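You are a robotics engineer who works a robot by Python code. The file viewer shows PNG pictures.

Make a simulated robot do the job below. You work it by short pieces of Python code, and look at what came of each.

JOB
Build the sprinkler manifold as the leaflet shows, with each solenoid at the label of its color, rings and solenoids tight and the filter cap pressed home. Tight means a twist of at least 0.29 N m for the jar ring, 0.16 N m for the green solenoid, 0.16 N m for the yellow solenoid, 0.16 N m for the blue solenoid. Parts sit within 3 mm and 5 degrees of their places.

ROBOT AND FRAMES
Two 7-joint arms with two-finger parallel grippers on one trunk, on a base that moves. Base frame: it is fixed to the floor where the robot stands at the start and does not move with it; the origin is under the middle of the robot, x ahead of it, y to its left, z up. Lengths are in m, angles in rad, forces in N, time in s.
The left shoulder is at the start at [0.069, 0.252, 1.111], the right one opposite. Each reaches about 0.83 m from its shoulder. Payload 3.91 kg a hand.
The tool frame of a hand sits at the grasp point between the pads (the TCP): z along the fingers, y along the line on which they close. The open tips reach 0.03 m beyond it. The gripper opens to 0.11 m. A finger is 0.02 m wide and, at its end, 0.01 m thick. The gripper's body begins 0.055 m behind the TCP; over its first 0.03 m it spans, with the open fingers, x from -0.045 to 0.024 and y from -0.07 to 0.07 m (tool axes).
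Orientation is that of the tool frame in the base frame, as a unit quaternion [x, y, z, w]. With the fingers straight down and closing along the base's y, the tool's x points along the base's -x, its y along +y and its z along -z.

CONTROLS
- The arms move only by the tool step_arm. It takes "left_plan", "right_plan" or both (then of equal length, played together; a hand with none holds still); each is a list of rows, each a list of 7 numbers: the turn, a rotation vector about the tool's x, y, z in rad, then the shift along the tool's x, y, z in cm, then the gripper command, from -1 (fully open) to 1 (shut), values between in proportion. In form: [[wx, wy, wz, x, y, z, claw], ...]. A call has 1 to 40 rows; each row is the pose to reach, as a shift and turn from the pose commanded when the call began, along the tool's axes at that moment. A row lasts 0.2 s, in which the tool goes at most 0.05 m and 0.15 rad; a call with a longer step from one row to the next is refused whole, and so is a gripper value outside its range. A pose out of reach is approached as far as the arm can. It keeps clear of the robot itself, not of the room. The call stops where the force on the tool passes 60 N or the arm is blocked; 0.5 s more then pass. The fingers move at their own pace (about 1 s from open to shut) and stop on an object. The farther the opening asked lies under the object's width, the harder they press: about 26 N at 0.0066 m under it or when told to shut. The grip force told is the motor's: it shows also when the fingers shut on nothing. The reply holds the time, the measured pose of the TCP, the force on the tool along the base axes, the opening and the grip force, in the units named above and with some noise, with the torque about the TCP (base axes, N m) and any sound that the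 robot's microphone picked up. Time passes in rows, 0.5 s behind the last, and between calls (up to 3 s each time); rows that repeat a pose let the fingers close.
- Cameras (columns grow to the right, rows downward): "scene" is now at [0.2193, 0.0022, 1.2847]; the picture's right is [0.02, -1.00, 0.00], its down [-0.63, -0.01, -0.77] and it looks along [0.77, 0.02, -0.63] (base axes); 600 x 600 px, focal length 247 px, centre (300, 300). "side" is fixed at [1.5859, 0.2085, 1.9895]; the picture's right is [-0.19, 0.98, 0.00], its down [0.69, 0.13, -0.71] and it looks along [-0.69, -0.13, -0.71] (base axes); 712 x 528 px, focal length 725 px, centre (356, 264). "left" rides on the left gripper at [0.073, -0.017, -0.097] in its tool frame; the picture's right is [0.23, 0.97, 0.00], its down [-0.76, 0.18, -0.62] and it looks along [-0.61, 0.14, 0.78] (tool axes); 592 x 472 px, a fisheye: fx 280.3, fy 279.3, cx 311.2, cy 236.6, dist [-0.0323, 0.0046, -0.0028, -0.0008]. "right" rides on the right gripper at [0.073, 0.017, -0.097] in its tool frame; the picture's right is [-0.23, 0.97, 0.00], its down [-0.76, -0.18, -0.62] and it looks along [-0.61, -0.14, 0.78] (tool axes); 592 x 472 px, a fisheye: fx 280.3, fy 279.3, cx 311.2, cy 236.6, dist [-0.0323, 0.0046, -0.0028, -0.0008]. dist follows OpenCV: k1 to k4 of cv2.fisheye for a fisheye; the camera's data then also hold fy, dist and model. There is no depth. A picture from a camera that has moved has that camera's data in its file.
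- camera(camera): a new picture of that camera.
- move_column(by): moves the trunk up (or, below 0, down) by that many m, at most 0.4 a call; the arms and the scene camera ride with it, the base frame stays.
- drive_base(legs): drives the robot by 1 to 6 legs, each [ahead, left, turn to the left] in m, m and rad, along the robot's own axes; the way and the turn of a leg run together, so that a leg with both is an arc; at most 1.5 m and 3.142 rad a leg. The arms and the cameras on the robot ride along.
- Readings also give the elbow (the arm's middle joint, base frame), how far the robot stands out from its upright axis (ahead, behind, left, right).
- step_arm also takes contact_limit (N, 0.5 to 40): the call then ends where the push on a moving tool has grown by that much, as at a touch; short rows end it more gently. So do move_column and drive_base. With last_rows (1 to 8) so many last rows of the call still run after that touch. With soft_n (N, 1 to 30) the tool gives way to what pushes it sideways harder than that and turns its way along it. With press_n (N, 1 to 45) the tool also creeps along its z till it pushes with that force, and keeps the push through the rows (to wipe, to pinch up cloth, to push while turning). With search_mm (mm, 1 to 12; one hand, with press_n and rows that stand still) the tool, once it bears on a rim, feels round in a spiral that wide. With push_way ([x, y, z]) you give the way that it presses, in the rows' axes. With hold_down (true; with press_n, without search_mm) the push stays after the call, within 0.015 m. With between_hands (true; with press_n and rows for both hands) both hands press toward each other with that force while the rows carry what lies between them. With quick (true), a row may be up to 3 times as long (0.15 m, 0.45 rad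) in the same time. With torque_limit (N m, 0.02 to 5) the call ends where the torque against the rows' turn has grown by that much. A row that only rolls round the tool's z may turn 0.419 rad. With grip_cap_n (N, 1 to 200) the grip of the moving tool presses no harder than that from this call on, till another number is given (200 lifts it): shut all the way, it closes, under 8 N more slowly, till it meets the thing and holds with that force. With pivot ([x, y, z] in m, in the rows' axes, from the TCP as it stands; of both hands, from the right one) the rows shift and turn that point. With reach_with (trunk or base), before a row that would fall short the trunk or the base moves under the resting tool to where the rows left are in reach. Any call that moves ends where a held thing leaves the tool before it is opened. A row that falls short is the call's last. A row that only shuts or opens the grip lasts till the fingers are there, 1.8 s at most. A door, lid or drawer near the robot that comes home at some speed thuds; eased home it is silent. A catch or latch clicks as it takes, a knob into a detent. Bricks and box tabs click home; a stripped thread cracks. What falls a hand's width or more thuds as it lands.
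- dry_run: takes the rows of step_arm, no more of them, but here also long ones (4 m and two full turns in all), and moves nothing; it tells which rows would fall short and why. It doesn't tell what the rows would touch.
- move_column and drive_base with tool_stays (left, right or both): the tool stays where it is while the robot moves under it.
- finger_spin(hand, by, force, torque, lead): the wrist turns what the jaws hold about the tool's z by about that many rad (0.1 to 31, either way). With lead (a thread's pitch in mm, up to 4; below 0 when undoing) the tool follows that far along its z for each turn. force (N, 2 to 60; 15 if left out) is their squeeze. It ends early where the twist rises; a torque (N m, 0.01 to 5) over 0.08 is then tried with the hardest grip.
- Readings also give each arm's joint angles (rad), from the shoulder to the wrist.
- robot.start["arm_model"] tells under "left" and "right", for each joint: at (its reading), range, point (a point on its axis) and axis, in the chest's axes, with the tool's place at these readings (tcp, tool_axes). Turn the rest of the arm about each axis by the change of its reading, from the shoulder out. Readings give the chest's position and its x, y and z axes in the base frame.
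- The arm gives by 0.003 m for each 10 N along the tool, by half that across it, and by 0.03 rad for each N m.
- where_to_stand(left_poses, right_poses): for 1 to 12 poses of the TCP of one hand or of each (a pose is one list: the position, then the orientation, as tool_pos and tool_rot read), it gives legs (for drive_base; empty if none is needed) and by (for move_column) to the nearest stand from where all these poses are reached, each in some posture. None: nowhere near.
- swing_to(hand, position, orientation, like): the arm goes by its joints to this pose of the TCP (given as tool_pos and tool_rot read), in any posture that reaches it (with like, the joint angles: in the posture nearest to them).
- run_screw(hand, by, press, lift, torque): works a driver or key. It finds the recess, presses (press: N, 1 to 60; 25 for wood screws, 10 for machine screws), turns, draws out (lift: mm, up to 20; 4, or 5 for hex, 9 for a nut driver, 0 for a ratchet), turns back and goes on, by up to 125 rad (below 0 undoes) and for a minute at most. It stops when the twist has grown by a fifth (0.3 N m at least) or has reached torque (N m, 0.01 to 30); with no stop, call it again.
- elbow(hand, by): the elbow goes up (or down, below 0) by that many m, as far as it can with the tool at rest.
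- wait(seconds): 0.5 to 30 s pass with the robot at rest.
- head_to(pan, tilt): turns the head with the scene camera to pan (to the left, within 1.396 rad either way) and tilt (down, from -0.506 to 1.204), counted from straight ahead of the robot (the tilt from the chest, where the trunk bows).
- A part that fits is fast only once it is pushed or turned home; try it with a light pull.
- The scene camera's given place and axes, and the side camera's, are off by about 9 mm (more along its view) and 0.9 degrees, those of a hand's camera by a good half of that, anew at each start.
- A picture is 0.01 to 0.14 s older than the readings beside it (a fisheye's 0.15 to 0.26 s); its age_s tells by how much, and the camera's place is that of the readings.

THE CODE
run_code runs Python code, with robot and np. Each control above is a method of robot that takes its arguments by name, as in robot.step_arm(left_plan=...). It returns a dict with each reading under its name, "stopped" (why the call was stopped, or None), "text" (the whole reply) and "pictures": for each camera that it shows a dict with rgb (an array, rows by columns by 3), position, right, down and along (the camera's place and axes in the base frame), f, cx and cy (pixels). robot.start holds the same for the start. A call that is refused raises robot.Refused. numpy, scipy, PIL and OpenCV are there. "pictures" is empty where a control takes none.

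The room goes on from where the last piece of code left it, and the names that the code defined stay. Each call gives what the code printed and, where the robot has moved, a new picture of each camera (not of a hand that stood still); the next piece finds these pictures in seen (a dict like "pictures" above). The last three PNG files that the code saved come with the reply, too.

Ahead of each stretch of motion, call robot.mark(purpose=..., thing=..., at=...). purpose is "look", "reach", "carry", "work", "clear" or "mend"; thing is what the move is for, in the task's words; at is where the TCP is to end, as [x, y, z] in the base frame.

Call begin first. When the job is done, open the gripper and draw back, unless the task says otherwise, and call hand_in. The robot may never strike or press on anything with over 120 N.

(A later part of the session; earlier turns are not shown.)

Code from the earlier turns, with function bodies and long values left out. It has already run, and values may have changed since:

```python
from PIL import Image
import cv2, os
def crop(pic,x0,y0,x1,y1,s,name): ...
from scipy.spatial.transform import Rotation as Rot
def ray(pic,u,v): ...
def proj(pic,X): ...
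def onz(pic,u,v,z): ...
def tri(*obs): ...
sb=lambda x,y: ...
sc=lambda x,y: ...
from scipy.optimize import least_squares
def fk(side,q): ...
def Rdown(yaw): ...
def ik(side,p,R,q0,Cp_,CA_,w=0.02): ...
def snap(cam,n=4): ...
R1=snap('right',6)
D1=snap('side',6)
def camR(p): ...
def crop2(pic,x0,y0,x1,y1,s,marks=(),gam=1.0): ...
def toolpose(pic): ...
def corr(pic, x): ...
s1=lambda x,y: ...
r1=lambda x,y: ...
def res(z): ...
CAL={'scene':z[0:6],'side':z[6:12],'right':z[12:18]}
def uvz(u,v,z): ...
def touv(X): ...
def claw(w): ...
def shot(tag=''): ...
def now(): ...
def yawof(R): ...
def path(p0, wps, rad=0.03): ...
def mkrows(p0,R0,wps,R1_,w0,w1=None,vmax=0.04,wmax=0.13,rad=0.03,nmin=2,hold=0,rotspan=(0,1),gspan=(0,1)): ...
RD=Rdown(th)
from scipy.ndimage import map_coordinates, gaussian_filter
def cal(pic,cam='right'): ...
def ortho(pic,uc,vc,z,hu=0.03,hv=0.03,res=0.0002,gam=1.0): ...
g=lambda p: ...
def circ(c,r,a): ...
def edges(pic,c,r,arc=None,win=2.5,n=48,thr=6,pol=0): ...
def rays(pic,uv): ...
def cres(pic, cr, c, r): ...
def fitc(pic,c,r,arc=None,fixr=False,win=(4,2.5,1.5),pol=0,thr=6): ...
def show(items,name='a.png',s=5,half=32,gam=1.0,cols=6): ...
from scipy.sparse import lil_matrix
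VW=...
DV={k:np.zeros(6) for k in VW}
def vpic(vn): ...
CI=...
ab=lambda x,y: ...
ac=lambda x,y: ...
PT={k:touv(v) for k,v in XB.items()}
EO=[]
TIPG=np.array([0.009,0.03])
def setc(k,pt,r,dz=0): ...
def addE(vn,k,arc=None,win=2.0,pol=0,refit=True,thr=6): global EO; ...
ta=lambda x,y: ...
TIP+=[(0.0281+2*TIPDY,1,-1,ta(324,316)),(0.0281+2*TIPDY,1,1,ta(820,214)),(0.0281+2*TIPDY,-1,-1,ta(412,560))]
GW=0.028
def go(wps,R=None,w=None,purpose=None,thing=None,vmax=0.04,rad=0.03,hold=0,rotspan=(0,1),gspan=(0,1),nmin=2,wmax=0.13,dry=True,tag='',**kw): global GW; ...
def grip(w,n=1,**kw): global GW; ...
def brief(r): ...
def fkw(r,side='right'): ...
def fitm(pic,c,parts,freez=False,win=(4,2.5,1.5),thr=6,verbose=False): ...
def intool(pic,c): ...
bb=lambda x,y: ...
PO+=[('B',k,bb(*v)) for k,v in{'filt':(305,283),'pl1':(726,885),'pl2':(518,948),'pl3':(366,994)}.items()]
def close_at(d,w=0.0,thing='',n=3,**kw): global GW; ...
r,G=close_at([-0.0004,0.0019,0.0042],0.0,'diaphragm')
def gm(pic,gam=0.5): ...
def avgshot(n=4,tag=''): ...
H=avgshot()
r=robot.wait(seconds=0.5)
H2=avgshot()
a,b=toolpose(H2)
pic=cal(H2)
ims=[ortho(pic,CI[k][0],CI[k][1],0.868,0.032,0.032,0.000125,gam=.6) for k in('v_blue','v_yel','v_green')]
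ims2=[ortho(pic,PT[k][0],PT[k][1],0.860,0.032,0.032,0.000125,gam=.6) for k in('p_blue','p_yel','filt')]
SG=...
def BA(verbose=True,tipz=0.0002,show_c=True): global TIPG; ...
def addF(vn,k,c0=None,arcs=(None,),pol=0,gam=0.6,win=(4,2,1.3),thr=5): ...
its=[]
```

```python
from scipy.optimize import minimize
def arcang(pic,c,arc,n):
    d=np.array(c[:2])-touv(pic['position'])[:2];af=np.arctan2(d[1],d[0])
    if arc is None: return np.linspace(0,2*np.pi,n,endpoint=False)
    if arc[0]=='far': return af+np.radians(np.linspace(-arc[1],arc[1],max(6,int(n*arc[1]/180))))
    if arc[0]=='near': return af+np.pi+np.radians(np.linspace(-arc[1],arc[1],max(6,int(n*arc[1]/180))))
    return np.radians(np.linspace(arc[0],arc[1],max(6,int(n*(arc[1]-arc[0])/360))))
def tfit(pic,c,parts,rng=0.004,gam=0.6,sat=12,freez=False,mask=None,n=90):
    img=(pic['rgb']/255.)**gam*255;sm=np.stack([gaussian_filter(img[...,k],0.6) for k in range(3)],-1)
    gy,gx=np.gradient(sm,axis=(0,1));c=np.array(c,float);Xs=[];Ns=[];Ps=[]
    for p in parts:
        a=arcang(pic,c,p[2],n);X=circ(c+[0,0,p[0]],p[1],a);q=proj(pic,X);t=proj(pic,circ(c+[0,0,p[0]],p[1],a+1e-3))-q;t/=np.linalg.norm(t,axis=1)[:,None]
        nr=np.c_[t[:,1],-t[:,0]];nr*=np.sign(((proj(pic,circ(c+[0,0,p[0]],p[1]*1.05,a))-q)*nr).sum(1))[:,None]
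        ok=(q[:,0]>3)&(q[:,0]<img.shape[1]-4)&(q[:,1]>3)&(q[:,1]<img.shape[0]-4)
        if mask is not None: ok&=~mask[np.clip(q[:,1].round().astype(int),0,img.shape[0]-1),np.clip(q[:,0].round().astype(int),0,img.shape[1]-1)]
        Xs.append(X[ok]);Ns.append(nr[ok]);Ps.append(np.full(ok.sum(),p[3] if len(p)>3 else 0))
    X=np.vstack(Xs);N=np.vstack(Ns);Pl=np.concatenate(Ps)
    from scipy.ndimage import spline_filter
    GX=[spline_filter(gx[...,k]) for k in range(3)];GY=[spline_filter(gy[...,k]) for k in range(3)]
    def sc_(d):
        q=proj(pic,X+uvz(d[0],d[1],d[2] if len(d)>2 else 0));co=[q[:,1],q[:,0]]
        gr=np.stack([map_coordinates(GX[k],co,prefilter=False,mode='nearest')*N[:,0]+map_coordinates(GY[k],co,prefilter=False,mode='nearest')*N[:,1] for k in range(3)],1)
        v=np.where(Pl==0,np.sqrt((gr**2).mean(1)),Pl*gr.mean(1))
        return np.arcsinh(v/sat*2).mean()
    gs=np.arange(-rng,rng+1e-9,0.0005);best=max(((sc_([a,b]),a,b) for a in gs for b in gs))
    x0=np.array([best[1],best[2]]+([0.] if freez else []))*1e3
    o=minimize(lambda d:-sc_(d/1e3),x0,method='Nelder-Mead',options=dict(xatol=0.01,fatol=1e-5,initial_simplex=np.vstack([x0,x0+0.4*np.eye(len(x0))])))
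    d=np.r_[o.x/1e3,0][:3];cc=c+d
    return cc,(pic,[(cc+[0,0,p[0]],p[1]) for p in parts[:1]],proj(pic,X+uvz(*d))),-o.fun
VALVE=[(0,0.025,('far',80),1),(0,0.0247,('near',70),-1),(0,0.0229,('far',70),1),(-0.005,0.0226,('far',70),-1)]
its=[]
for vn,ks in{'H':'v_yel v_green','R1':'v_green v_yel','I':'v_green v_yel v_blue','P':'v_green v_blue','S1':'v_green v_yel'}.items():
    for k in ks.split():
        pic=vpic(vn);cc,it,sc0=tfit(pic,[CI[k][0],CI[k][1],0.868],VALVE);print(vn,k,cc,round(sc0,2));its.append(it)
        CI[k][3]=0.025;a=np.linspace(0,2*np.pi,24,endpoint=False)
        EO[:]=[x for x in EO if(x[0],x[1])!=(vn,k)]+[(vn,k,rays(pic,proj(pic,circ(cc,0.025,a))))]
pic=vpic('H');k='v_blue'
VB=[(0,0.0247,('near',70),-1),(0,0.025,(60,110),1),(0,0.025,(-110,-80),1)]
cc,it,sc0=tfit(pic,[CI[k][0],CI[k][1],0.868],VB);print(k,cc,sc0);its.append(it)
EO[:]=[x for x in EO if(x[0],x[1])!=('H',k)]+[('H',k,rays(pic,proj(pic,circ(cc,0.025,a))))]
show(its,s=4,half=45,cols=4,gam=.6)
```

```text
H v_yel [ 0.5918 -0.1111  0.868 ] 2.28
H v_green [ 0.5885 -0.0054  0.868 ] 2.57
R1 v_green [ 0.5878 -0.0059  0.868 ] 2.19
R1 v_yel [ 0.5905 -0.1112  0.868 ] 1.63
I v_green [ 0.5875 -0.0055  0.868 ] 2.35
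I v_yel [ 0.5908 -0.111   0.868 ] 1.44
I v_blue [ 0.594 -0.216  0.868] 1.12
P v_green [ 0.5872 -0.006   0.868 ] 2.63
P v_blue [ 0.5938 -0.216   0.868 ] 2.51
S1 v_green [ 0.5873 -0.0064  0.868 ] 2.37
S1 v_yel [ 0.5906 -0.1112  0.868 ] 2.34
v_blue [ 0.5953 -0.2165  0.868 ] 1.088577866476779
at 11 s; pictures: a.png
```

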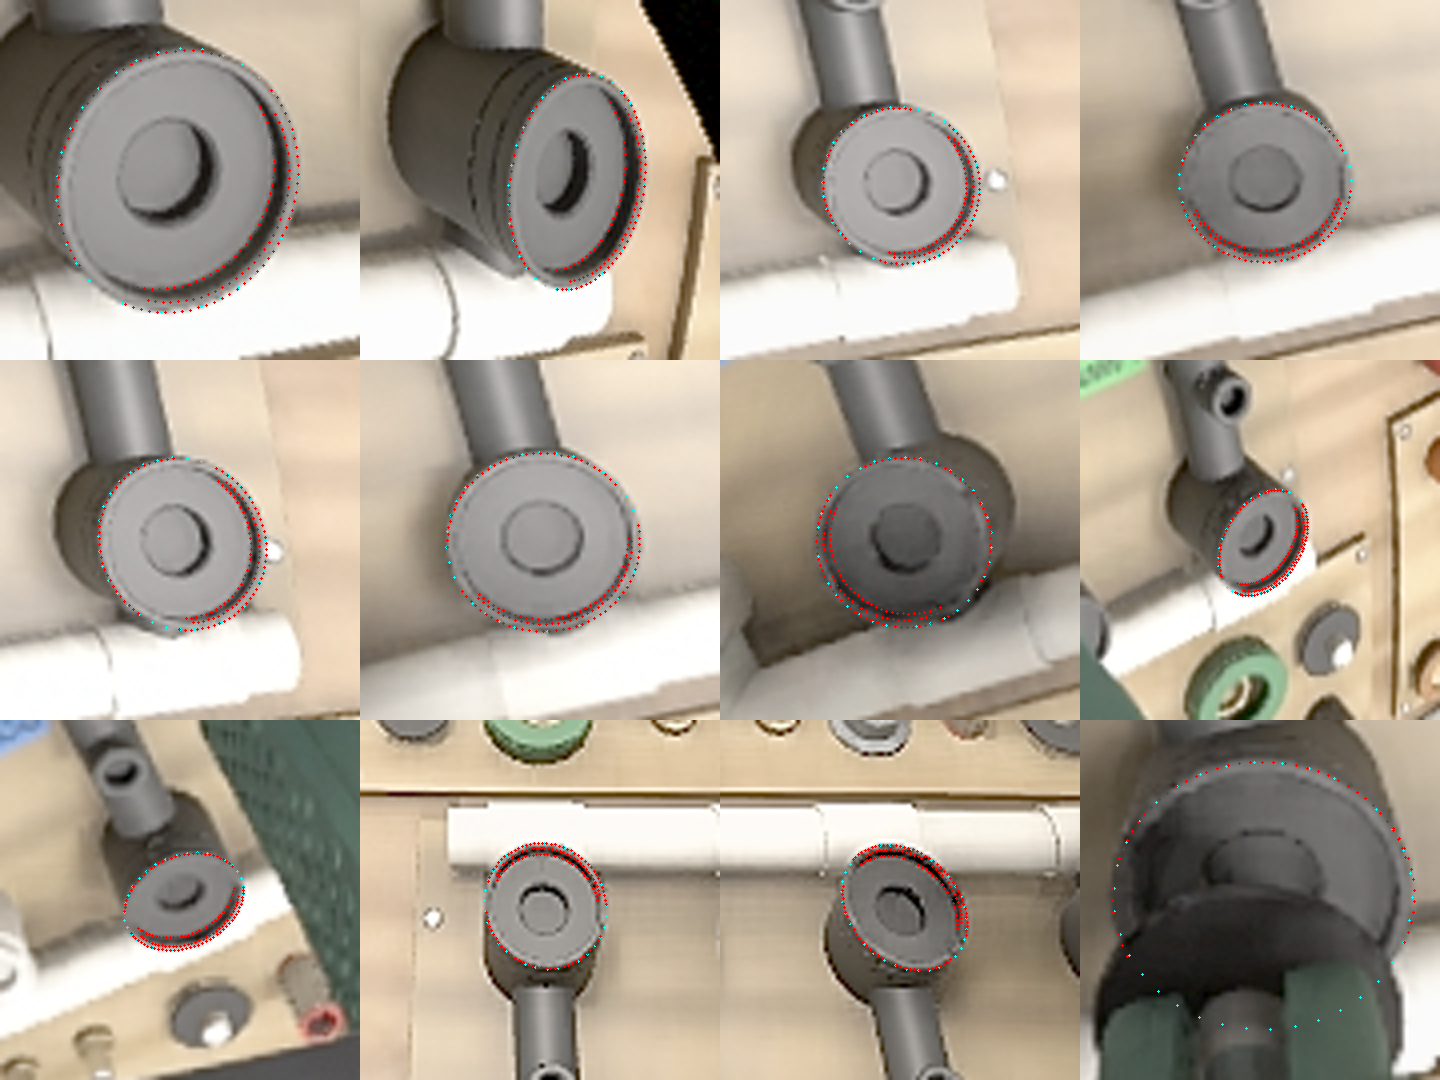

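```python
PORT=[(0,0.0098,None,-1),(0,0.0068,('far',80),1)]
def putT(vn,k,cc,r_):
    pic=vpic(vn);a=np.linspace(0,2*np.pi,24,endpoint=False)
    EO[:]=[x for x in EO if(x[0],x[1])!=(vn,k)]+[(vn,k,rays(pic,proj(pic,circ(cc,r_,a))))]
its=[]
for vn,ks in{'H':'p_blue p_yel','R1':'p_green p_yel','I':'p_green p_yel p_blue','P':'p_green p_blue','S1':'p_green p_yel p_blue'}.items():
    for k in ks.split():
        pic=vpic(vn);cc,it,sc0=tfit(pic,[CI[k][0],CI[k][1],0.860],PORT,rng=0.003);print(vn,k,cc,round(sc0,2));its.append(it);putT(vn,k,cc,0.0098)
for k in('soly','solb','solg'): CI[k]=[*PT[k][:2],0.860,0.0138]
s=BA()
for k in('scr1','scr2','scr3','scr4','scr5','filt','pl1','pl2','pl3','soly'): print(k,PT[k])
pic=cal(H2);tp,Rt=toolpose(H2);c0=touv(tp+Rt@[0,0,0.035])
DIAH=[(0,0.0217,('near',75),1),(0,0.0217,('far',12),1)]
cc,it,sc0=tfit(pic,c0,DIAH,freez=True);print(cc,intool(H2,cc),sc0);its.append(it)
pic=cal(G);tp,Rt=toolpose(G);c0=touv(tp+Rt@[0,0,0.035])
cc,it,sc0=tfit(pic,c0,DIAH,freez=True);print(cc,intool(G,cc),sc0);its.append(it)
show(its,s=3,half=45,cols=5,gam=.6)
```

```text
H p_blue [ 0.5297 -0.2187  0.86  ] 1.91
H p_yel [ 0.5264 -0.1135  0.86  ] 1.9
R1 p_green [ 0.5225 -0.0077  0.86  ] 1.68
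R1 p_yel [ 0.5258 -0.1133  0.86  ] 1.88
I p_green [ 0.5223 -0.0075  0.86  ] 1.63
I p_yel [ 0.5251 -0.1128  0.86  ] 2.1
I p_blue [ 0.5285 -0.2181  0.86  ] 1.25
P p_green [ 0.5224 -0.0085  0.86  ] 0.84
P p_blue [ 0.5294 -0.2178  0.86  ] 1.54
S1 p_green [ 0.5225 -0.0083  0.86  ] 2.4
S1 p_yel [ 0.5255 -0.113   0.86  ] 1.5
S1 p_blue [ 0.5287 -0.2176  0.86  ] 1.24
cost 164.4413036326137 2303
right [ 1.6442 -2.116  -3.2445  2.9424  3.9613  0.5314] sd [0.2554 0.3355 0.3939 1.9288 1.5155 1.5611] [0.0091 0.03  ]
  P uvz [ 0.17 -0.04 -0.12] [-0.09 -0.26  0.58]
  R1 uvz [-3.   -1.29 -0.13] [-3.73  1.96 -0.18]
  I uvz [ 0.37 -1.54 -0.8 ] [2.27 2.44 0.3 ]
  A uvz [0.62 0.71 1.03] [ 1.15  1.31 -1.79]
  S0 uvz [-0.06 -0.01  0.01] [ 0.1   0.02 -0.11]
  S1 uvz [ 1.01  0.75 -0.19] [-0.63 -0.04  0.17]
  D uvz [ 0. -0.  0.] [ 0. -0. -0.]
  B uvz [ 2.48 -0.48  2.15] [ 1.08 -0.64 -0.45]
  H uvz [-0.32  0.06 -0.09] [-0.25  0.5   0.09]
dia2 [ 0.7697 -0.1406  0.8345  0.0216] [1.01 0.57 0.96]
dia3 [ 0.7062 -0.2264  0.8344  0.0217] [0.82 0.5  0.96]
p_blue [ 0.5296 -0.2184  0.8606  0.0098] [0.55 0.37 0.74]
p_green [ 0.523  -0.0086  0.8605  0.0098] [0.68 0.6  0.74]
p_yel [ 0.5263 -0.1137  0.8604  0.0098] [0.58 0.43 0.74]
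ring1i [ 0.703  -0.0069  0.8414  0.0166] [0.92 0.71 0.93]
ring1o [ 0.7029 -0.0073  0.8421  0.0288] [0.92 0.68 0.9 ]
ring2i [ 0.7801 -0.2419  0.8415  0.0166] [1.04 0.62 0.94]
ring2o [ 0.7796 -0.242   0.8422  0.0289] [1.06 0.66 0.91]
ring3i [ 0.7551 -0.3242  0.8415  0.0165] [1.   0.8  0.94]
ring3o [ 0.7547 -0.3239  0.8421  0.0289] [1.   0.79 0.92]
screen [ 0.7066 -0.1776  0.8651  0.0081] [0.82 0.47 0.85]
v_blue [ 0.5948 -0.2162  0.8688  0.0249] [0.61 0.38 0.75]
v_green [ 0.5879 -0.0065  0.8689  0.0249] [0.73 0.6  0.74]
v_yel [ 0.5912 -0.1115  0.8689  0.0249] [0.64 0.43 0.74]
[('R1', 'screen', 0.3)]
scr1 [0.5985 0.0412 0.8239]
scr2 [ 0.51   -0.3362  0.8239]
scr3 [0.6649 0.0868 0.8244]
scr4 [0.8022 0.0909 0.8259]
scr5 [0.4987 0.0383 0.8233]
filt [ 0.597  -0.3015  0.86  ]
pl1 [ 0.6957 -0.2847  0.8529]
pl2 [ 0.6969 -0.3245  0.8531]
pl3 [ 0.6981 -0.3648  0.853 ]
soly [ 0.6589 -0.3944  0.8603]
[ 0.5978 -0.2187  0.9047] [-0.0009 -0.0001  0.0348] 1.4341506293519295
[ 0.7055 -0.2252  0.8341] [-0.0001 -0.0002  0.0342] 1.763875787108487
at 11 s; pictures: a.png
```

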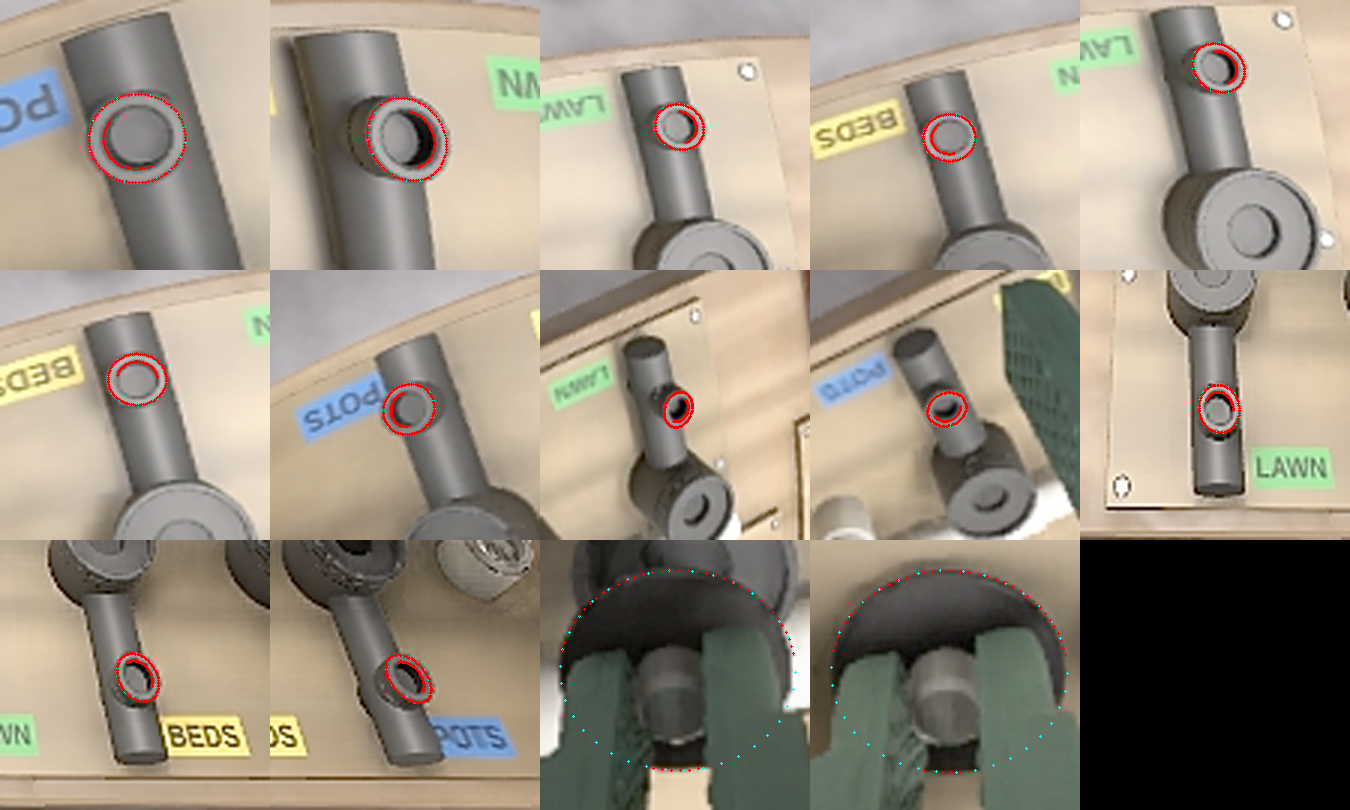

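```python
def mkrows(p0,R0,wps,R1_,w0,w1=None,vmax=0.04,wmax=0.13,rad=0.03,nmin=2,hold=0,rotspan=(0,1),gspan=(0,1)):
    out,s=path(p0,wps,rad);L=s[-1];rv=Rot.from_matrix(R0.T@R1_).as_rotvec();ang=np.linalg.norm(rv)
    if w1 is None: w1=w0
    n=max(nmin,int(np.ceil(L/vmax)))
    while True:
        t=np.arange(1,n+1)/n;f=0.12*t+0.88*(3*t*t-2*t**3)
        fr=np.clip((f-rotspan[0])/(rotspan[1]-rotspan[0]),0,1)
        if np.diff(np.r_[0,f]).max()*L<=vmax and np.diff(np.r_[0,fr]).max()*ang<=wmax: break
        n+=1
    fg=np.clip((f-gspan[0])/(gspan[1]-gspan[0]),0,1);rows=[]
    for a,b,g_ in zip(f,fr,fg):
        p=np.array([np.interp(a*L,s,out[:,i]) for i in range(3)])
        rows.append([*map(float,rv*b),*map(float,R0.T@(p-p0)*100),claw(w0+(w1-w0)*g_)])
    return rows+[rows[-1]]*hold
def handmask(pic):
    a=pic['rgb'].astype(int);gr=(a[...,1]>a[...,0]*1.25+2)&(a[...,1]>a[...,2]*1.05)&(a[...,1]<110)
    m=cv2.morphologyEx(gr.astype(np.uint8),cv2.MORPH_OPEN,np.ones((3,3)));m=cv2.morphologyEx(m,cv2.MORPH_CLOSE,np.ones((5,5)));m=cv2.dilate(m,np.ones((5,5)))
    poly=np.array([[95,472],[110,360],[130,310],[310,295],[490,260],[530,330],[560,472]]);cv2.fillPoly(m,[poly],1)
    return m>0
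inh=np.array([-0.0005,-0.00015,0.0345])
vb=np.array(CI['v_blue'][:3])
def tcp_for(c,inh,R=None):
    R=RD if R is None else R
    d=touv(R@inh);return np.array([c[0]-d[0],c[1]-d[1]])
xy=tcp_for(vb,inh)
r,J=go([[xy[0],xy[1],0.914]],purpose='carry',thing='diaphragm',vmax=0.015,hold=1,tag='dia pre blue')
J=avgshot();pic=cal(J);its=[]
for k,tpl in[('v_blue',[(0,0.0247,('near',75),-1)]),('p_blue',PORT),('v_yel',VALVE),('p_yel',PORT)]:
    cc,it,sc0=tfit(pic,CI[k][:3],tpl,rng=0.003);print(k,np.round((cc-CI[k][:3])*1e3,2),round(sc0,2),intool(J,cc));its.append(it)
tp,Rt=toolpose(J);cc,it,sc0=tfit(pic,touv(tp+Rt@inh),DIAH,freez=False);print(cc,intool(J,cc),sc0);its.append(it)
show(its,s=4,half=50,cols=3,gam=.6)
```

```text
t 11.6 stop None F [-0.1, -1.3, -0.4] T [0.0, 0.02, 0.03] w 0.0126 gf 26.1 q [2.004, 1.0, -1.517, 2.239, -1.6, 1.585, -1.904]
   at [ 0.5931 -0.2163  0.9121] err mm [-1.2  -0.19 -1.87] rot [-0.0056  0.0024 -0.0002] 3 rows
v_blue [-1.72 -1.44  0.  ] 0.48 [-0.0001 -0.0016  0.0434]
p_blue [-0.86 -0.21  0.  ] 1.71 [ 0.0643 -0.0026  0.0517]
v_yel [-1.15 -0.94  0.  ] 2.07 [0.0029 0.1036 0.0438]
p_yel [-0.63 -1.12  0.  ] 1.78 [0.0673 0.1012 0.0525]
[ 0.5897 -0.2154  0.8776] [0.0033 0.0007 0.0345] 1.3870402154431267
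at 12 s; pictures: scene, right, side, a.png
```

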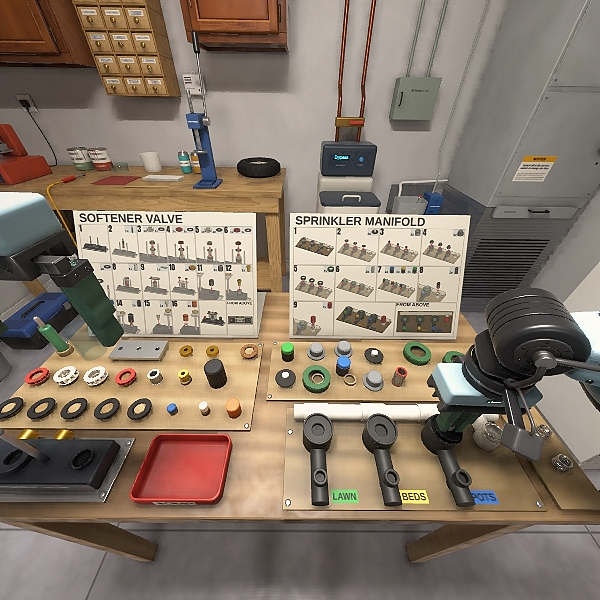

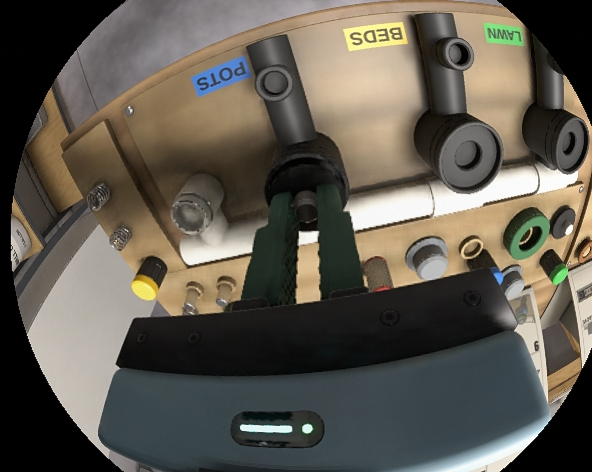

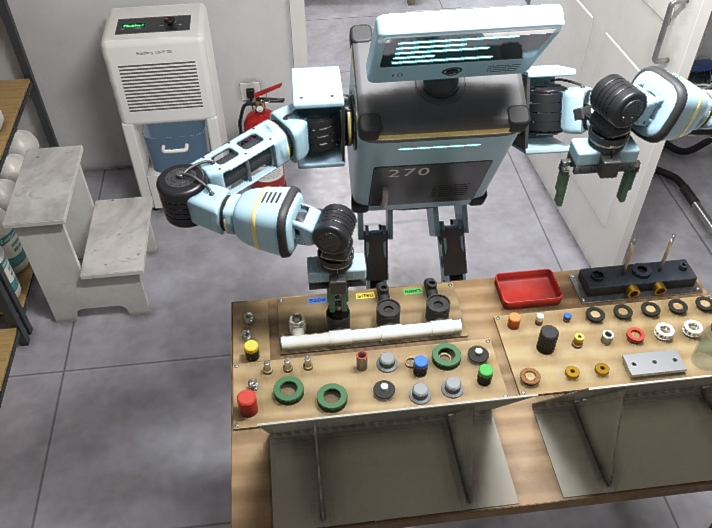

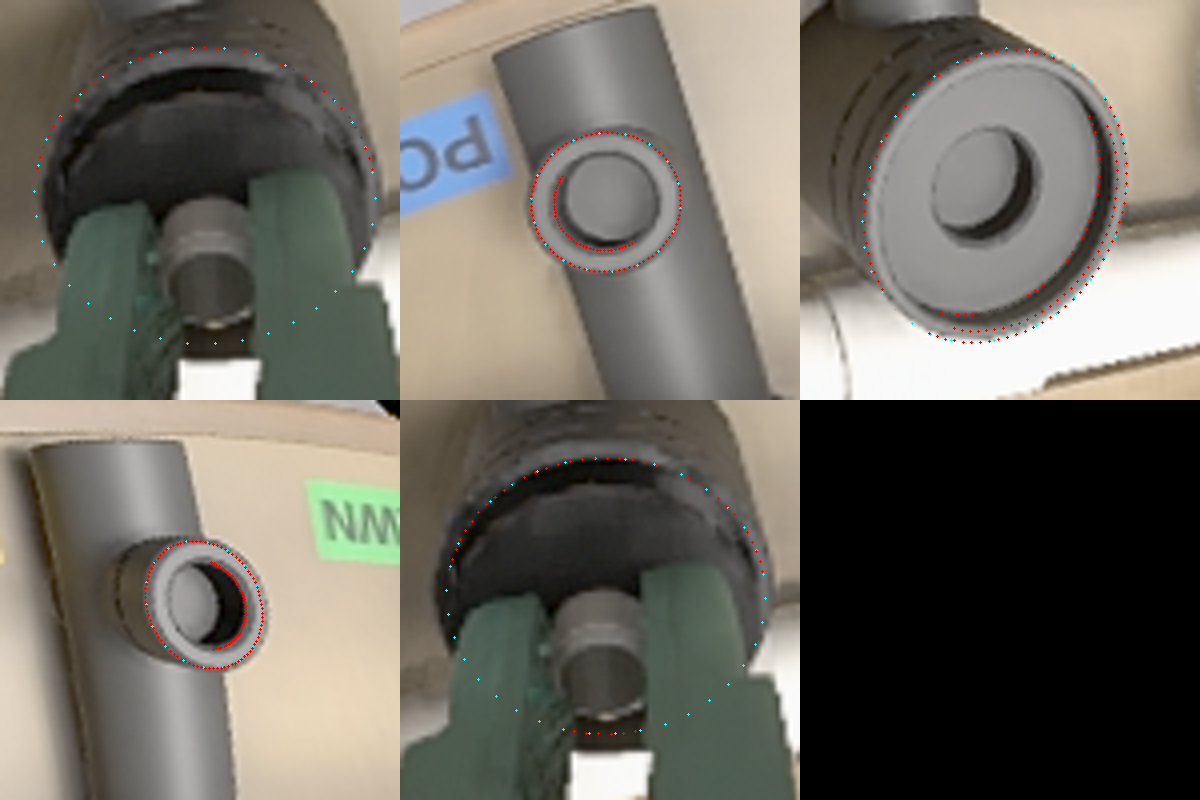

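```python
RING=[(0,0.0289,None,0),(-0.0006,0.0166,None,0)]
def tplof(k):
    if k.startswith('v_'): return VALVE
    if k.startswith('p_'): return PORT
    if k.startswith('ring'): return RING
    return TPL[k]
TPL={'screen':[(0,0.0081,None,1)]}
def locate(p,keys,rng=0.003,verbose=True,name='a.png',sp=0.001,sr=0.0012,extra=()):
    pic=cal(p);ob=[];its=[]
    for k in keys:
        tpl=tplof(k) if isinstance(k,str) else k[1];k=k if isinstance(k,str) else k[0]
        cc,it,sc0=tfit(pic,CI[k][:3],tpl,rng=rng);ob.append((k,proj(pic,uvz(*cc))[0],sc0,cc));its.append(it)
    def f(x):
        q=corr(p,CAL['right']+x)
        return np.r_[np.concatenate([(proj(q,uvz(*CI[k][:3]))[0]-uv)/0.3 for k,uv,_,_ in ob]),x[:3]/sp,x[3:]/sr]
    s=least_squares(f,np.zeros(6),loss='soft_l1',x_scale=1e-3);x=s.x
    q=corr(p,CAL['right']+x)
    # tool pose that belongs to the corrected camera
    q0=cal(p);tp,Rt=toolpose(p);dR=camR(q)@camR(q0).T;Rt2=dR@Rt;tp2=q['position']+dR@(tp-q0['position'])
    if verbose:
        print('  locate: tool shift mm',np.round(touv(tp2-tp)*1e3,2),'rot',np.round(x[3:]*1e3,1),[(k,round(sc0,1),np.round(s.fun[2*i:2*i+2]*.3,1).tolist()) for i,(k,_,sc0,_) in enumerate(ob)])
    if name: show(its+list(extra),name=name,s=3,half=50,cols=5,gam=.6)
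    return q,tp2,Rt2
q,tp,Rt=locate(J,['p_blue','v_yel','p_yel','v_green','ring1o'])
print(touv(tp),'valve in tool',Rt.T@(uvz(*CI['v_blue'][:3])-tp),'part',touv(tp+Rt@inh)-CI['v_blue'][:3])
im=ortho(q,*CI['v_blue'][:3],0.032,0.032,0.0001,gam=.5);cv2.circle(im,(320,320),250,(255,0,0),1);Image.fromarray(im).save('b.png')
```

```text
locate: tool shift mm [0.69 0.4  0.96] rot [-0.   0.1 -0.2] [('p_blue', np.float64(1.7), [-0.0, 0.2]), ('v_yel', np.float64(2.1), [-0.0, -0.0]), ('p_yel', np.float64(1.8), [0.3, -0.1]), ('v_green', np.float64(2.4), [-0.1, -0.1]), ('ring1o', np.float64(2.3), [-0.1, 0.1])]
[ 0.5938 -0.2159  0.9131] valve in tool [-0.0011 -0.0006  0.0443] part [-0.0006  0.0004  0.0098]
at 12 s; pictures: a.png, b.png
```

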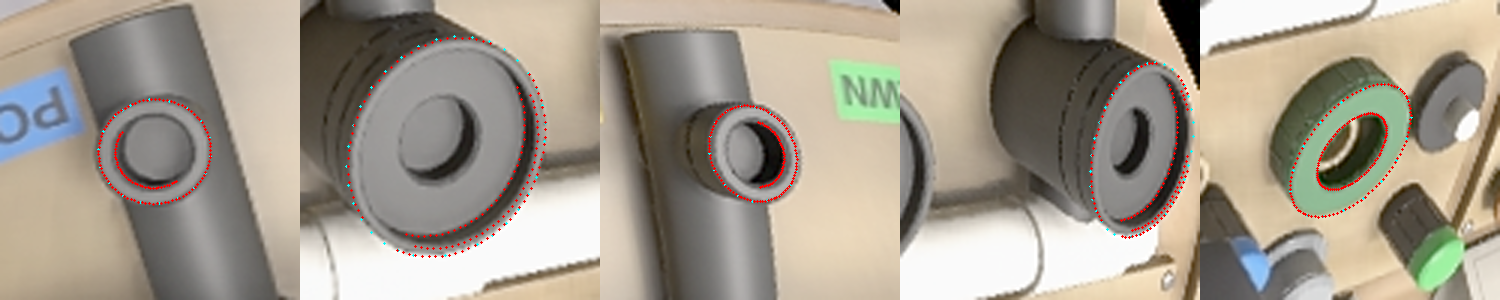

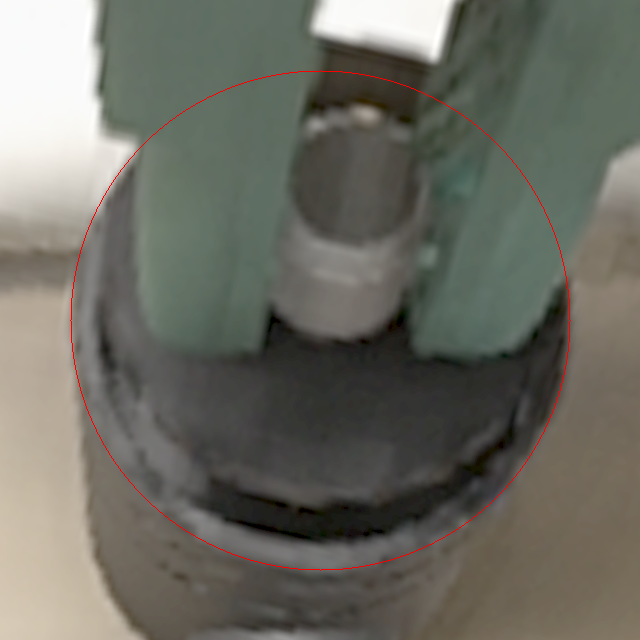

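```python
def down(dxy,dz,step=0.002,limit=3,purpose='carry',thing='',lead=2,rv=None,**kw):
    """lateral correction dxy (table u,v) over the first rows, then down by dz, until a touch"""
    p0,R0=now();n=int(np.ceil(dz/step));rows=[]
    for i in range(1,n+1):
        f=min(1,i/lead);d=uvz(dxy[0]*f,dxy[1]*f,-dz*i/n)
        rows.append([*([0,0,0] if rv is None else map(float,np.array(rv)*f)),*map(float,R0.T@d*100),claw(GW)])
    robot.mark(purpose=purpose,thing=thing,at=[float(x) for x in p0+d])
    r=robot.step_arm(right_plan=rows,contact_limit=limit,**kw);brief(r);p=shot('down '+thing);a,b=toolpose(p);print('   at',touv(a),'moved',np.round(touv(a-p0)*1e3,2))
    return r,p
r,K=down([0.0006,-0.0004],0.017,step=0.0018,thing='diaphragm')
K=avgshot()
q,tp,Rt=locate(K,['p_blue','v_yel','p_yel','v_green','ring1o'],name=None)
print(touv(tp),'part',touv(tp+Rt@inh)-CI['v_blue'][:3])
im=ortho(q,*CI['v_blue'][:3],0.032,0.032,0.0001,gam=.5);cv2.circle(im,(320,320),250,(255,0,0),1);Image.fromarray(im).save('b.png')
```

```text
t 13.2 stop stopped in row 6 (right hand): the force on the tool changed by as much as was asked; the commanded pose now lies on the row's line, as far along as the tool got F [0.6, -0.3, 0.5] T [0.05, 0.0, 0.02] w 0.0126 gf 25.8 q [1.988, 0.997, -1.524, 2.236, -1.62, 1.574, -1.904]
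    ["stopped in row 6 (right hand): the force on the tool changed by as much as was asked; the commanded pose now lies on the row's line, as far along as the tool got"]
   at [ 0.5926 -0.2146  0.9045] moved [-0.49  1.69 -7.61]
  locate: tool shift mm [ 1.44 -0.66 -0.31] rot [-0.4 -0.3  0.2] [('p_blue', np.float64(1.8), [0.0, 0.1]), ('v_yel', np.float64(2.2), [-0.0, -0.1]), ('p_yel', np.float64(1.8), [0.1, -0.1]), ('v_green', np.float64(2.4), [-0.1, 0.0]), ('ring1o', np.float64(2.3), [-0.1, 0.3])]
[ 0.5941 -0.2153  0.9042] part [-0.0004  0.0011  0.001 ]
at 13 s; pictures: scene, right, side, b.png
```

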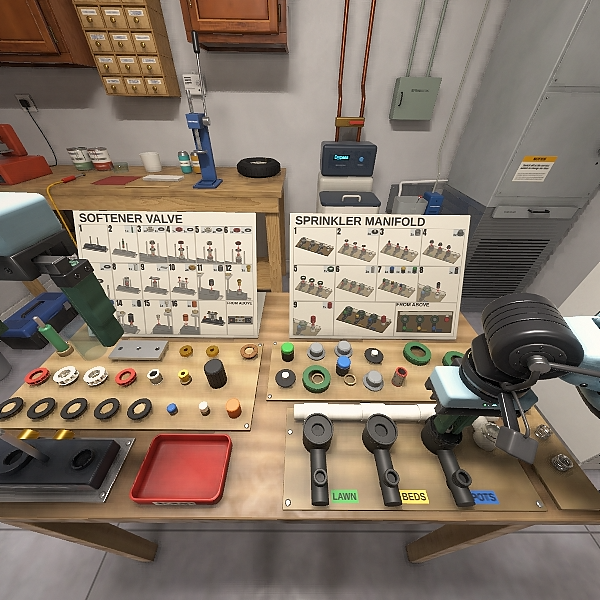

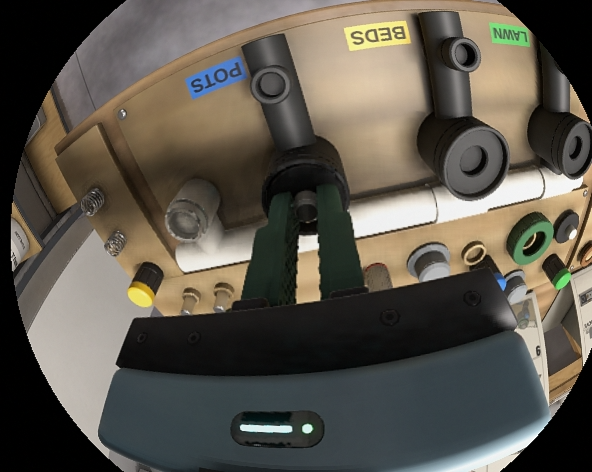

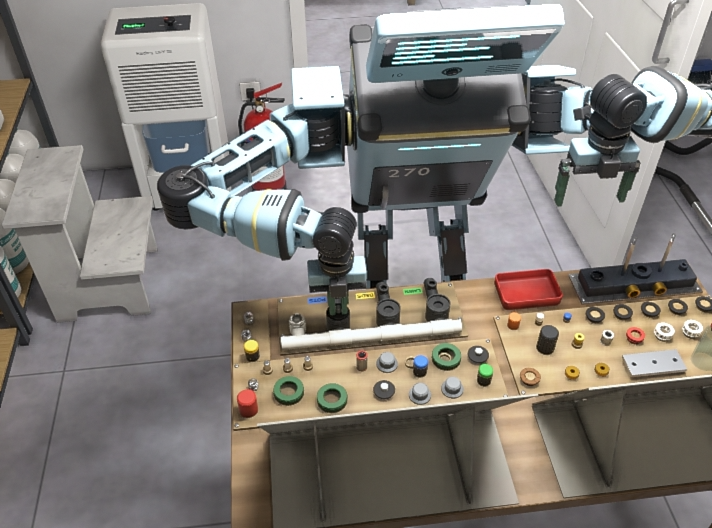

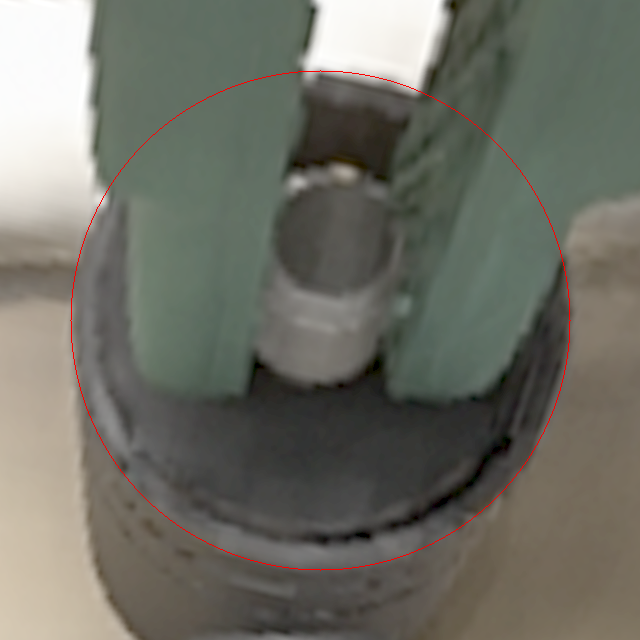

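```python
ims=[]
for pic,k in((q,'v_yel'),(q,'v_green'),(vpic('H'),'v_yel')):
    c=CI[k];im=ortho(pic,c[0],c[1],c[2],0.03,0.03,0.00012,gam=.6);ims.append(im)
    cp=touv(pic['position']);print(k,'slope',(np.array(c[:2])-cp[:2])/(cp[2]-c[2]))
    for r_ in(0.025,0.0228): cv2.circle(im,(250,250),int(r_/0.00012),(255,0,0),1)
    def sc2(dz,r_,arc,pol):
        a=arcang(pic,c[:3],arc,90);X=circ([c[0],c[1],c[2]+dz],r_,a);Xo=circ([c[0],c[1],c[2]+dz],r_+0.0004,a);Xi=circ([c[0],c[1],c[2]+dz],r_-0.0004,a)
        G_=(pic['rgb'].mean(-1)/255)**.6*255;f=lambda X:map_coordinates(G_,proj(pic,X).T[::-1],order=1);return pol*(f(Xo)-f(Xi)).mean()
    for nm,zs,rs,arc,pol in[('floor edge',np.arange(-.009,-.002,.00025),np.arange(.0215,.0235,.0001),('far',70),-1),('hole top',np.arange(-.009,-.002,.00025),np.arange(.008,.012,.0001),('far',80),1),('hole bottom',np.arange(-.018,-.007,.00025),np.arange(.008,.011,.0001),('far',70),-1),('rim in',np.arange(-.002,.001,.00025),np.arange(.0215,.0235,.0001),('far',70),1)]:
        b=max((sc2(z_,r_,arc,pol),z_,r_) for z_ in zs for r_ in rs);print('  ',nm,np.round(b,4))
Image.fromarray(np.hstack(ims)).save('a.png')
crop(seen['side'],300,290,380,350,10,'b.png')
crop(D1,310,345,400,410,10,'c.png')
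```

```text
v_yel slope [0.5456 0.634 ]
   floor edge [47.9561 -0.0047  0.0225]
   hole top [46.6111 -0.0062  0.0096]
   hole bottom [56.0478 -0.0115  0.0096]
   rim in [39.194  -0.0008  0.023 ]
v_green slope [0.5209 1.418 ]
   floor edge [34.7329 -0.0047  0.0223]
   hole top [38.3715 -0.0065  0.0099]
   hole bottom [33.4939 -0.0112  0.0087]
   rim in [19.408  -0.0005  0.0229]
v_yel slope [0.4273 0.5187]
   floor edge [46.8242 -0.0045  0.0223]
   hole top [40.9178 -0.0065  0.0097]
   hole bottom [55.2839 -0.0112  0.0096]
   rim in [41.385   0.      0.0225]
at 13 s; pictures: a.png, b.png, c.png
```

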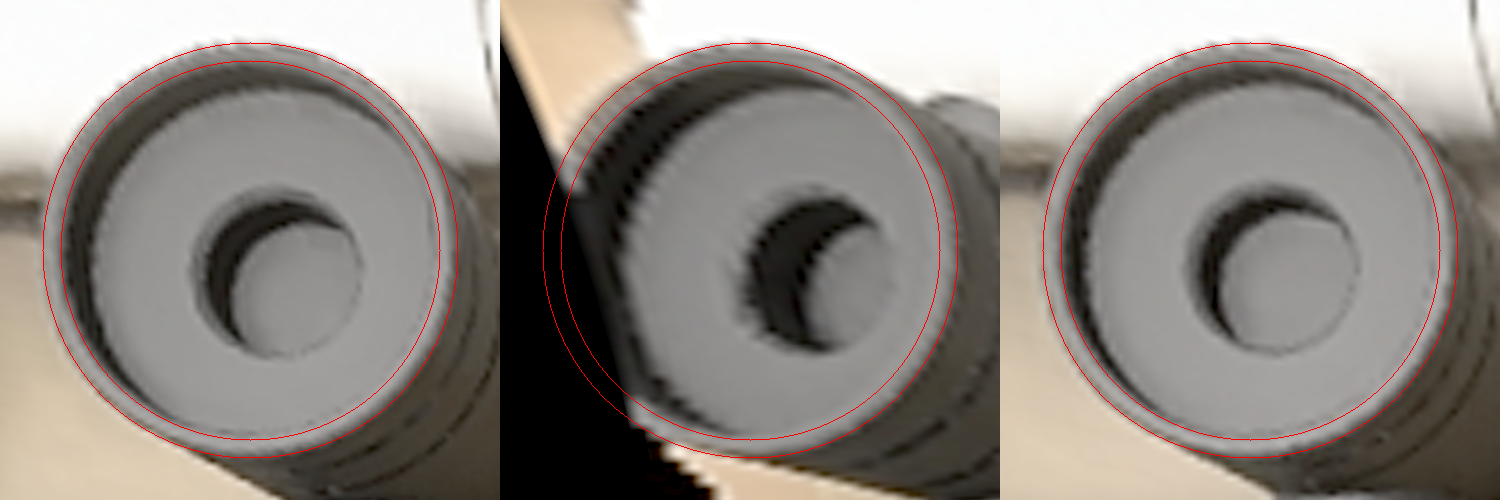

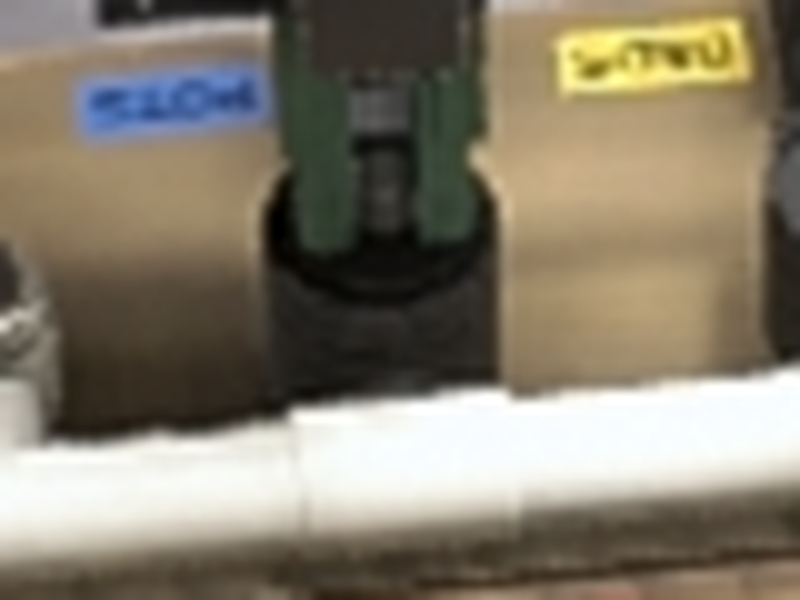

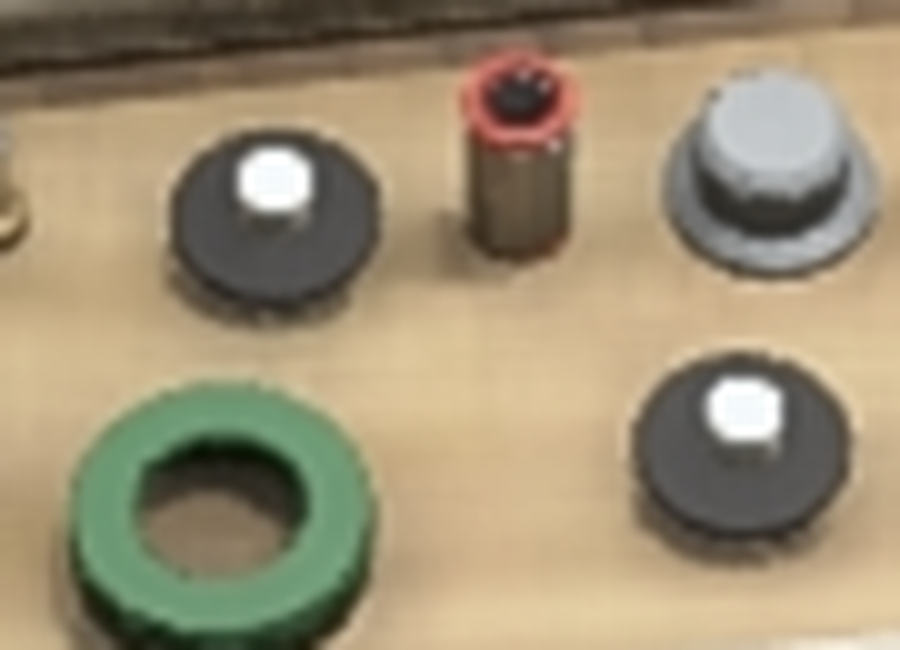

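```python
def slide_down(dxy,dz,step=0.0012,limit=5,thing='',lead=2,purpose='carry',**kw):
    p0,R0=now();n=int(np.ceil(dz/step));ds=[uvz(dxy[0]*i/lead,dxy[1]*i/lead,0) for i in range(1,lead+1)]+[uvz(dxy[0],dxy[1],-dz*i/n) for i in range(1,n+1)]
    rows=[[0,0,0,*map(float,R0.T@d*100),claw(GW)] for d in ds]
    robot.mark(purpose=purpose,thing=thing,at=[float(x) for x in p0+ds[-1]])
    r=robot.step_arm(right_plan=rows,contact_limit=limit,**kw);brief(r);p=avgshot();a,b=toolpose(p);print('   at',touv(a),'moved',np.round(touv(a-p0)*1e3,2))
    return r,p
def brief(r):
    st=r['stopped'];st=st[:70] if st else st
    print('t',r['t'],'stop',st,'F',r['right_ft_force'],'T',r['right_torque'],'w',r['right_grip_width'],'gf',r['right_gripper_force'],'q',r['right_joint angles'])
    ex=[l for l in r['text'].split('\n') if not l.startswith(('t:','left_','right_','trunk travel','robot x','stands out','chest','head pan','left joints allow','right joints allow','stopped in row'))]
    if ex: print('   ',ex)
r,K=slide_down([0.0004,-0.0013],0.008,thing='diaphragm')
q,tp,Rt=locate(K,['p_blue','v_yel','p_yel','v_green','ring1o'],name=None)
print(touv(tp),'part',touv(tp+Rt@inh)-CI['v_blue'][:3])
im=ortho(q,*CI['v_blue'][:3],0.032,0.032,0.0001,gam=.5);cv2.circle(im,(320,320),250,(255,0,0),1);Image.fromarray(im).save('b.png')
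```

```text
t 15.3 stop None F [0.3, 3.0, 0.9] T [0.07, 0.01, -0.05] w 0.0126 gf 26.1 q [1.974, 1.004, -1.527, 2.234, -1.634, 1.564, -1.911]
   at [ 0.5921 -0.2169  0.8985] moved [-0.55 -2.28 -6.06]
  locate: tool shift mm [2.13 0.14 0.92] rot [-0.4  0.1  0.1] [('p_blue', np.float64(1.7), [0.0, 0.2]), ('v_yel', np.float64(2.0), [0.0, -0.1]), ('p_yel', np.float64(1.7), [0.1, -0.2]), ('v_green', np.float64(2.4), [-0.5, 0.1]), ('ring1o', np.float64(2.3), [0.1, 0.1])]
[ 0.5942 -0.2167  0.8994] part [-0.0002 -0.0004 -0.0039]
at 15 s; pictures: scene, right, side, b.png
```

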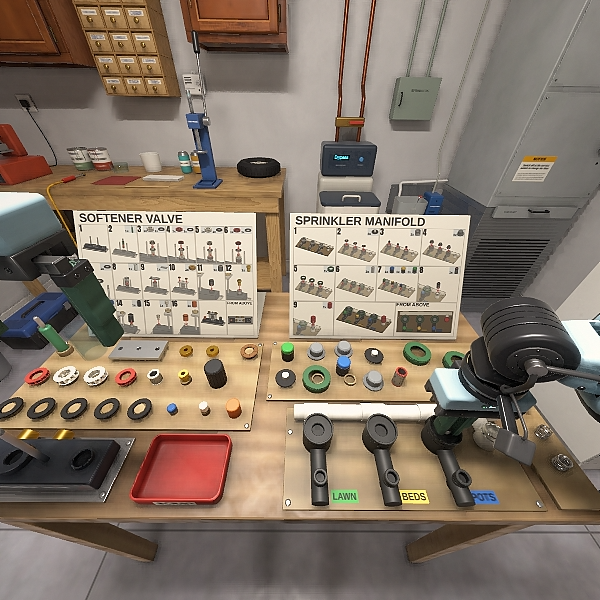

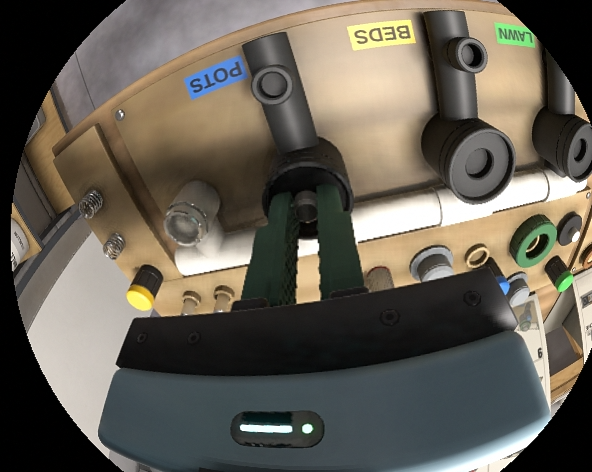

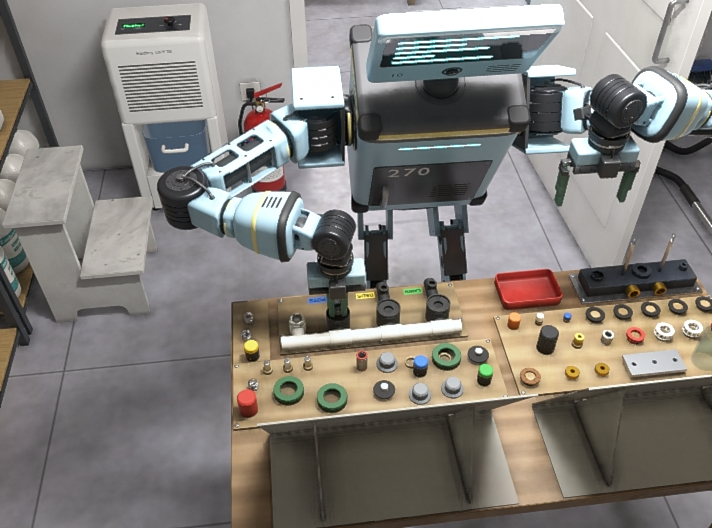

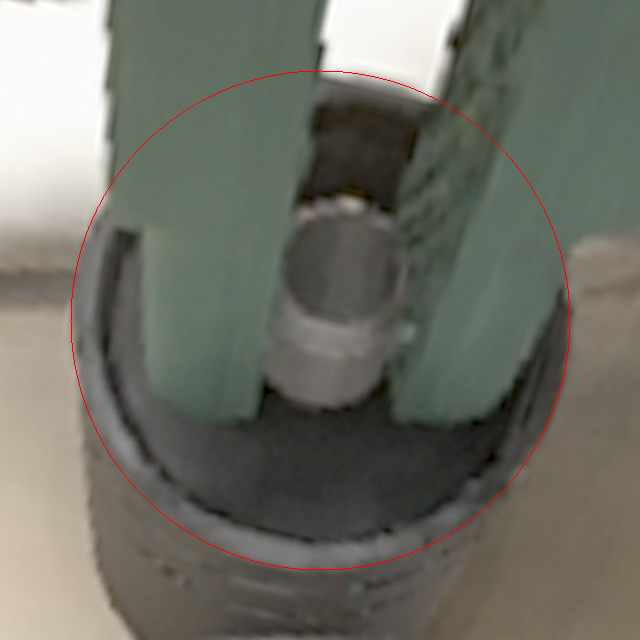

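```python
sa=lambda x,y:(180+x/6-.5,175+y/6-.5);s1a=lambda x,y:(280+x/6-.5,205+y/6-.5)
for nm,a,b in[('TL',(38,110),(61,50)),('TR',(890,57),(1142,68)),('BL',(172,752),(58,800)),('BR',(946,625),(1056,806))]:
    X,e=tri((vpic('S0'),*sa(*a)),(vpic('S1'),*s1a(*b)));print(nm,touv(X),e)
def leave(wps,w_rel,w,thing_rel,purpose,thing,R=None,vmax=0.045,rad=0.03,hold=1,rotspan=(0.15,0.85),gspan=(0.15,0.7),up=None,dry=True,**kw):
    """open to w_rel in place, then rise straight up to height `up` and go on through wps"""
    global GW
    p0,R0=now();R=RD if R is None else R;h=touv(p0)
    robot.mark(purpose='clear',thing=thing_rel,at=[float(x) for x in uvz(h[0],h[1],up)])
    W=[uvz(h[0],h[1],up)]+[uvz(*x) for x in wps]
    rows=mkrows(p0,R0,W,R,w_rel,w,vmax=vmax,rad=rad,hold=hold,rotspan=rotspan,gspan=gspan)
    if dry:
        t_=robot.dry_run(right_plan=rows)['text']
        if 'every row is in reach' not in t_: print('DRY:',t_);raise RuntimeError('dry')
    r=robot.step_arm(right_plan=[[0,0,0,0,0,0,claw(w_rel)]]);GW=w_rel;brief(r);p1=shot('released')
    robot.mark(purpose=purpose,thing=thing,at=[float(x) for x in W[-1]])
    r=robot.step_arm(right_plan=rows,**kw);GW=w;brief(r);p=avgshot();a,b=toolpose(p)
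    print('   at',touv(a),'err mm',np.round((touv(a)-np.array(wps[-1]))*1e3,2),'rot',np.round(Rot.from_matrix(R.T@b).as_rotvec(),4),len(rows),'rows')
    return r,p,p1
DIAF=[(0,0.0217,('near',55),1),(0,0.0217,('far',28),1)]
def part_in_tool(p,c,tpl,freez=True,rng=0.004,name='a.png',half=70,s=6,mask=None,gam=.6):
    cc,it,sc0=tfit(cal(p),c,tpl,rng=rng,freez=freez,mask=mask);v=intool(p,cc);print('   part',cc,'in tool mm',np.round(v*1e3,2),'score',round(sc0,2))
    if name: show([it],name=name,s=s,half=half,gam=gam)
    return v
c=CI['dia2']
r,L1,_=leave([[c[0],c[1],0.935],[c[0],c[1],0.871]],0.022,0.028,'diaphragm','reach','diaphragm',up=0.94)
v=part_in_tool(L1,c[:3],DIAF)
```

```text
TL [0.972  0.0617 1.0828] [0.00053587506133599, 0.0005358750613362051]
TR [ 0.9881 -0.3582  1.0809] [0.0002750114571432194, 0.0002750114571432005]
BL [0.8293 0.0566 0.8154] [0.0007718812976225081, 0.0007718812976224124]
BR [ 0.8374 -0.3618  0.822 ] [0.001426358898150067, 0.0014263588981500953]
t 15.9 stop None F [-1.6, 3.5, 2.3] T [0.05, 0.02, -0.05] w 0.0201 gf 0.0 q [1.974, 1.0, -1.529, 2.234, -1.637, 1.569, -1.908]
t 18.1 stop None F [0.0, 0.3, 1.0] T [-0.01, 0.0, 0.02] w 0.0273 gf 0.0 q [1.962, 0.499, -1.541, 1.426, -1.67, 1.536, -2.215]
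   at [ 0.7721 -0.1406  0.8701] err mm [ 2.42  0.01 -0.86] rot [ 0.0042  0.0004 -0.0015] 10 rows
   part [ 0.768  -0.141   0.8292] in tool mm [ 4.05 -0.27 40.9 ] score 1.83
at 18 s; pictures: scene, right, side, a.png
```

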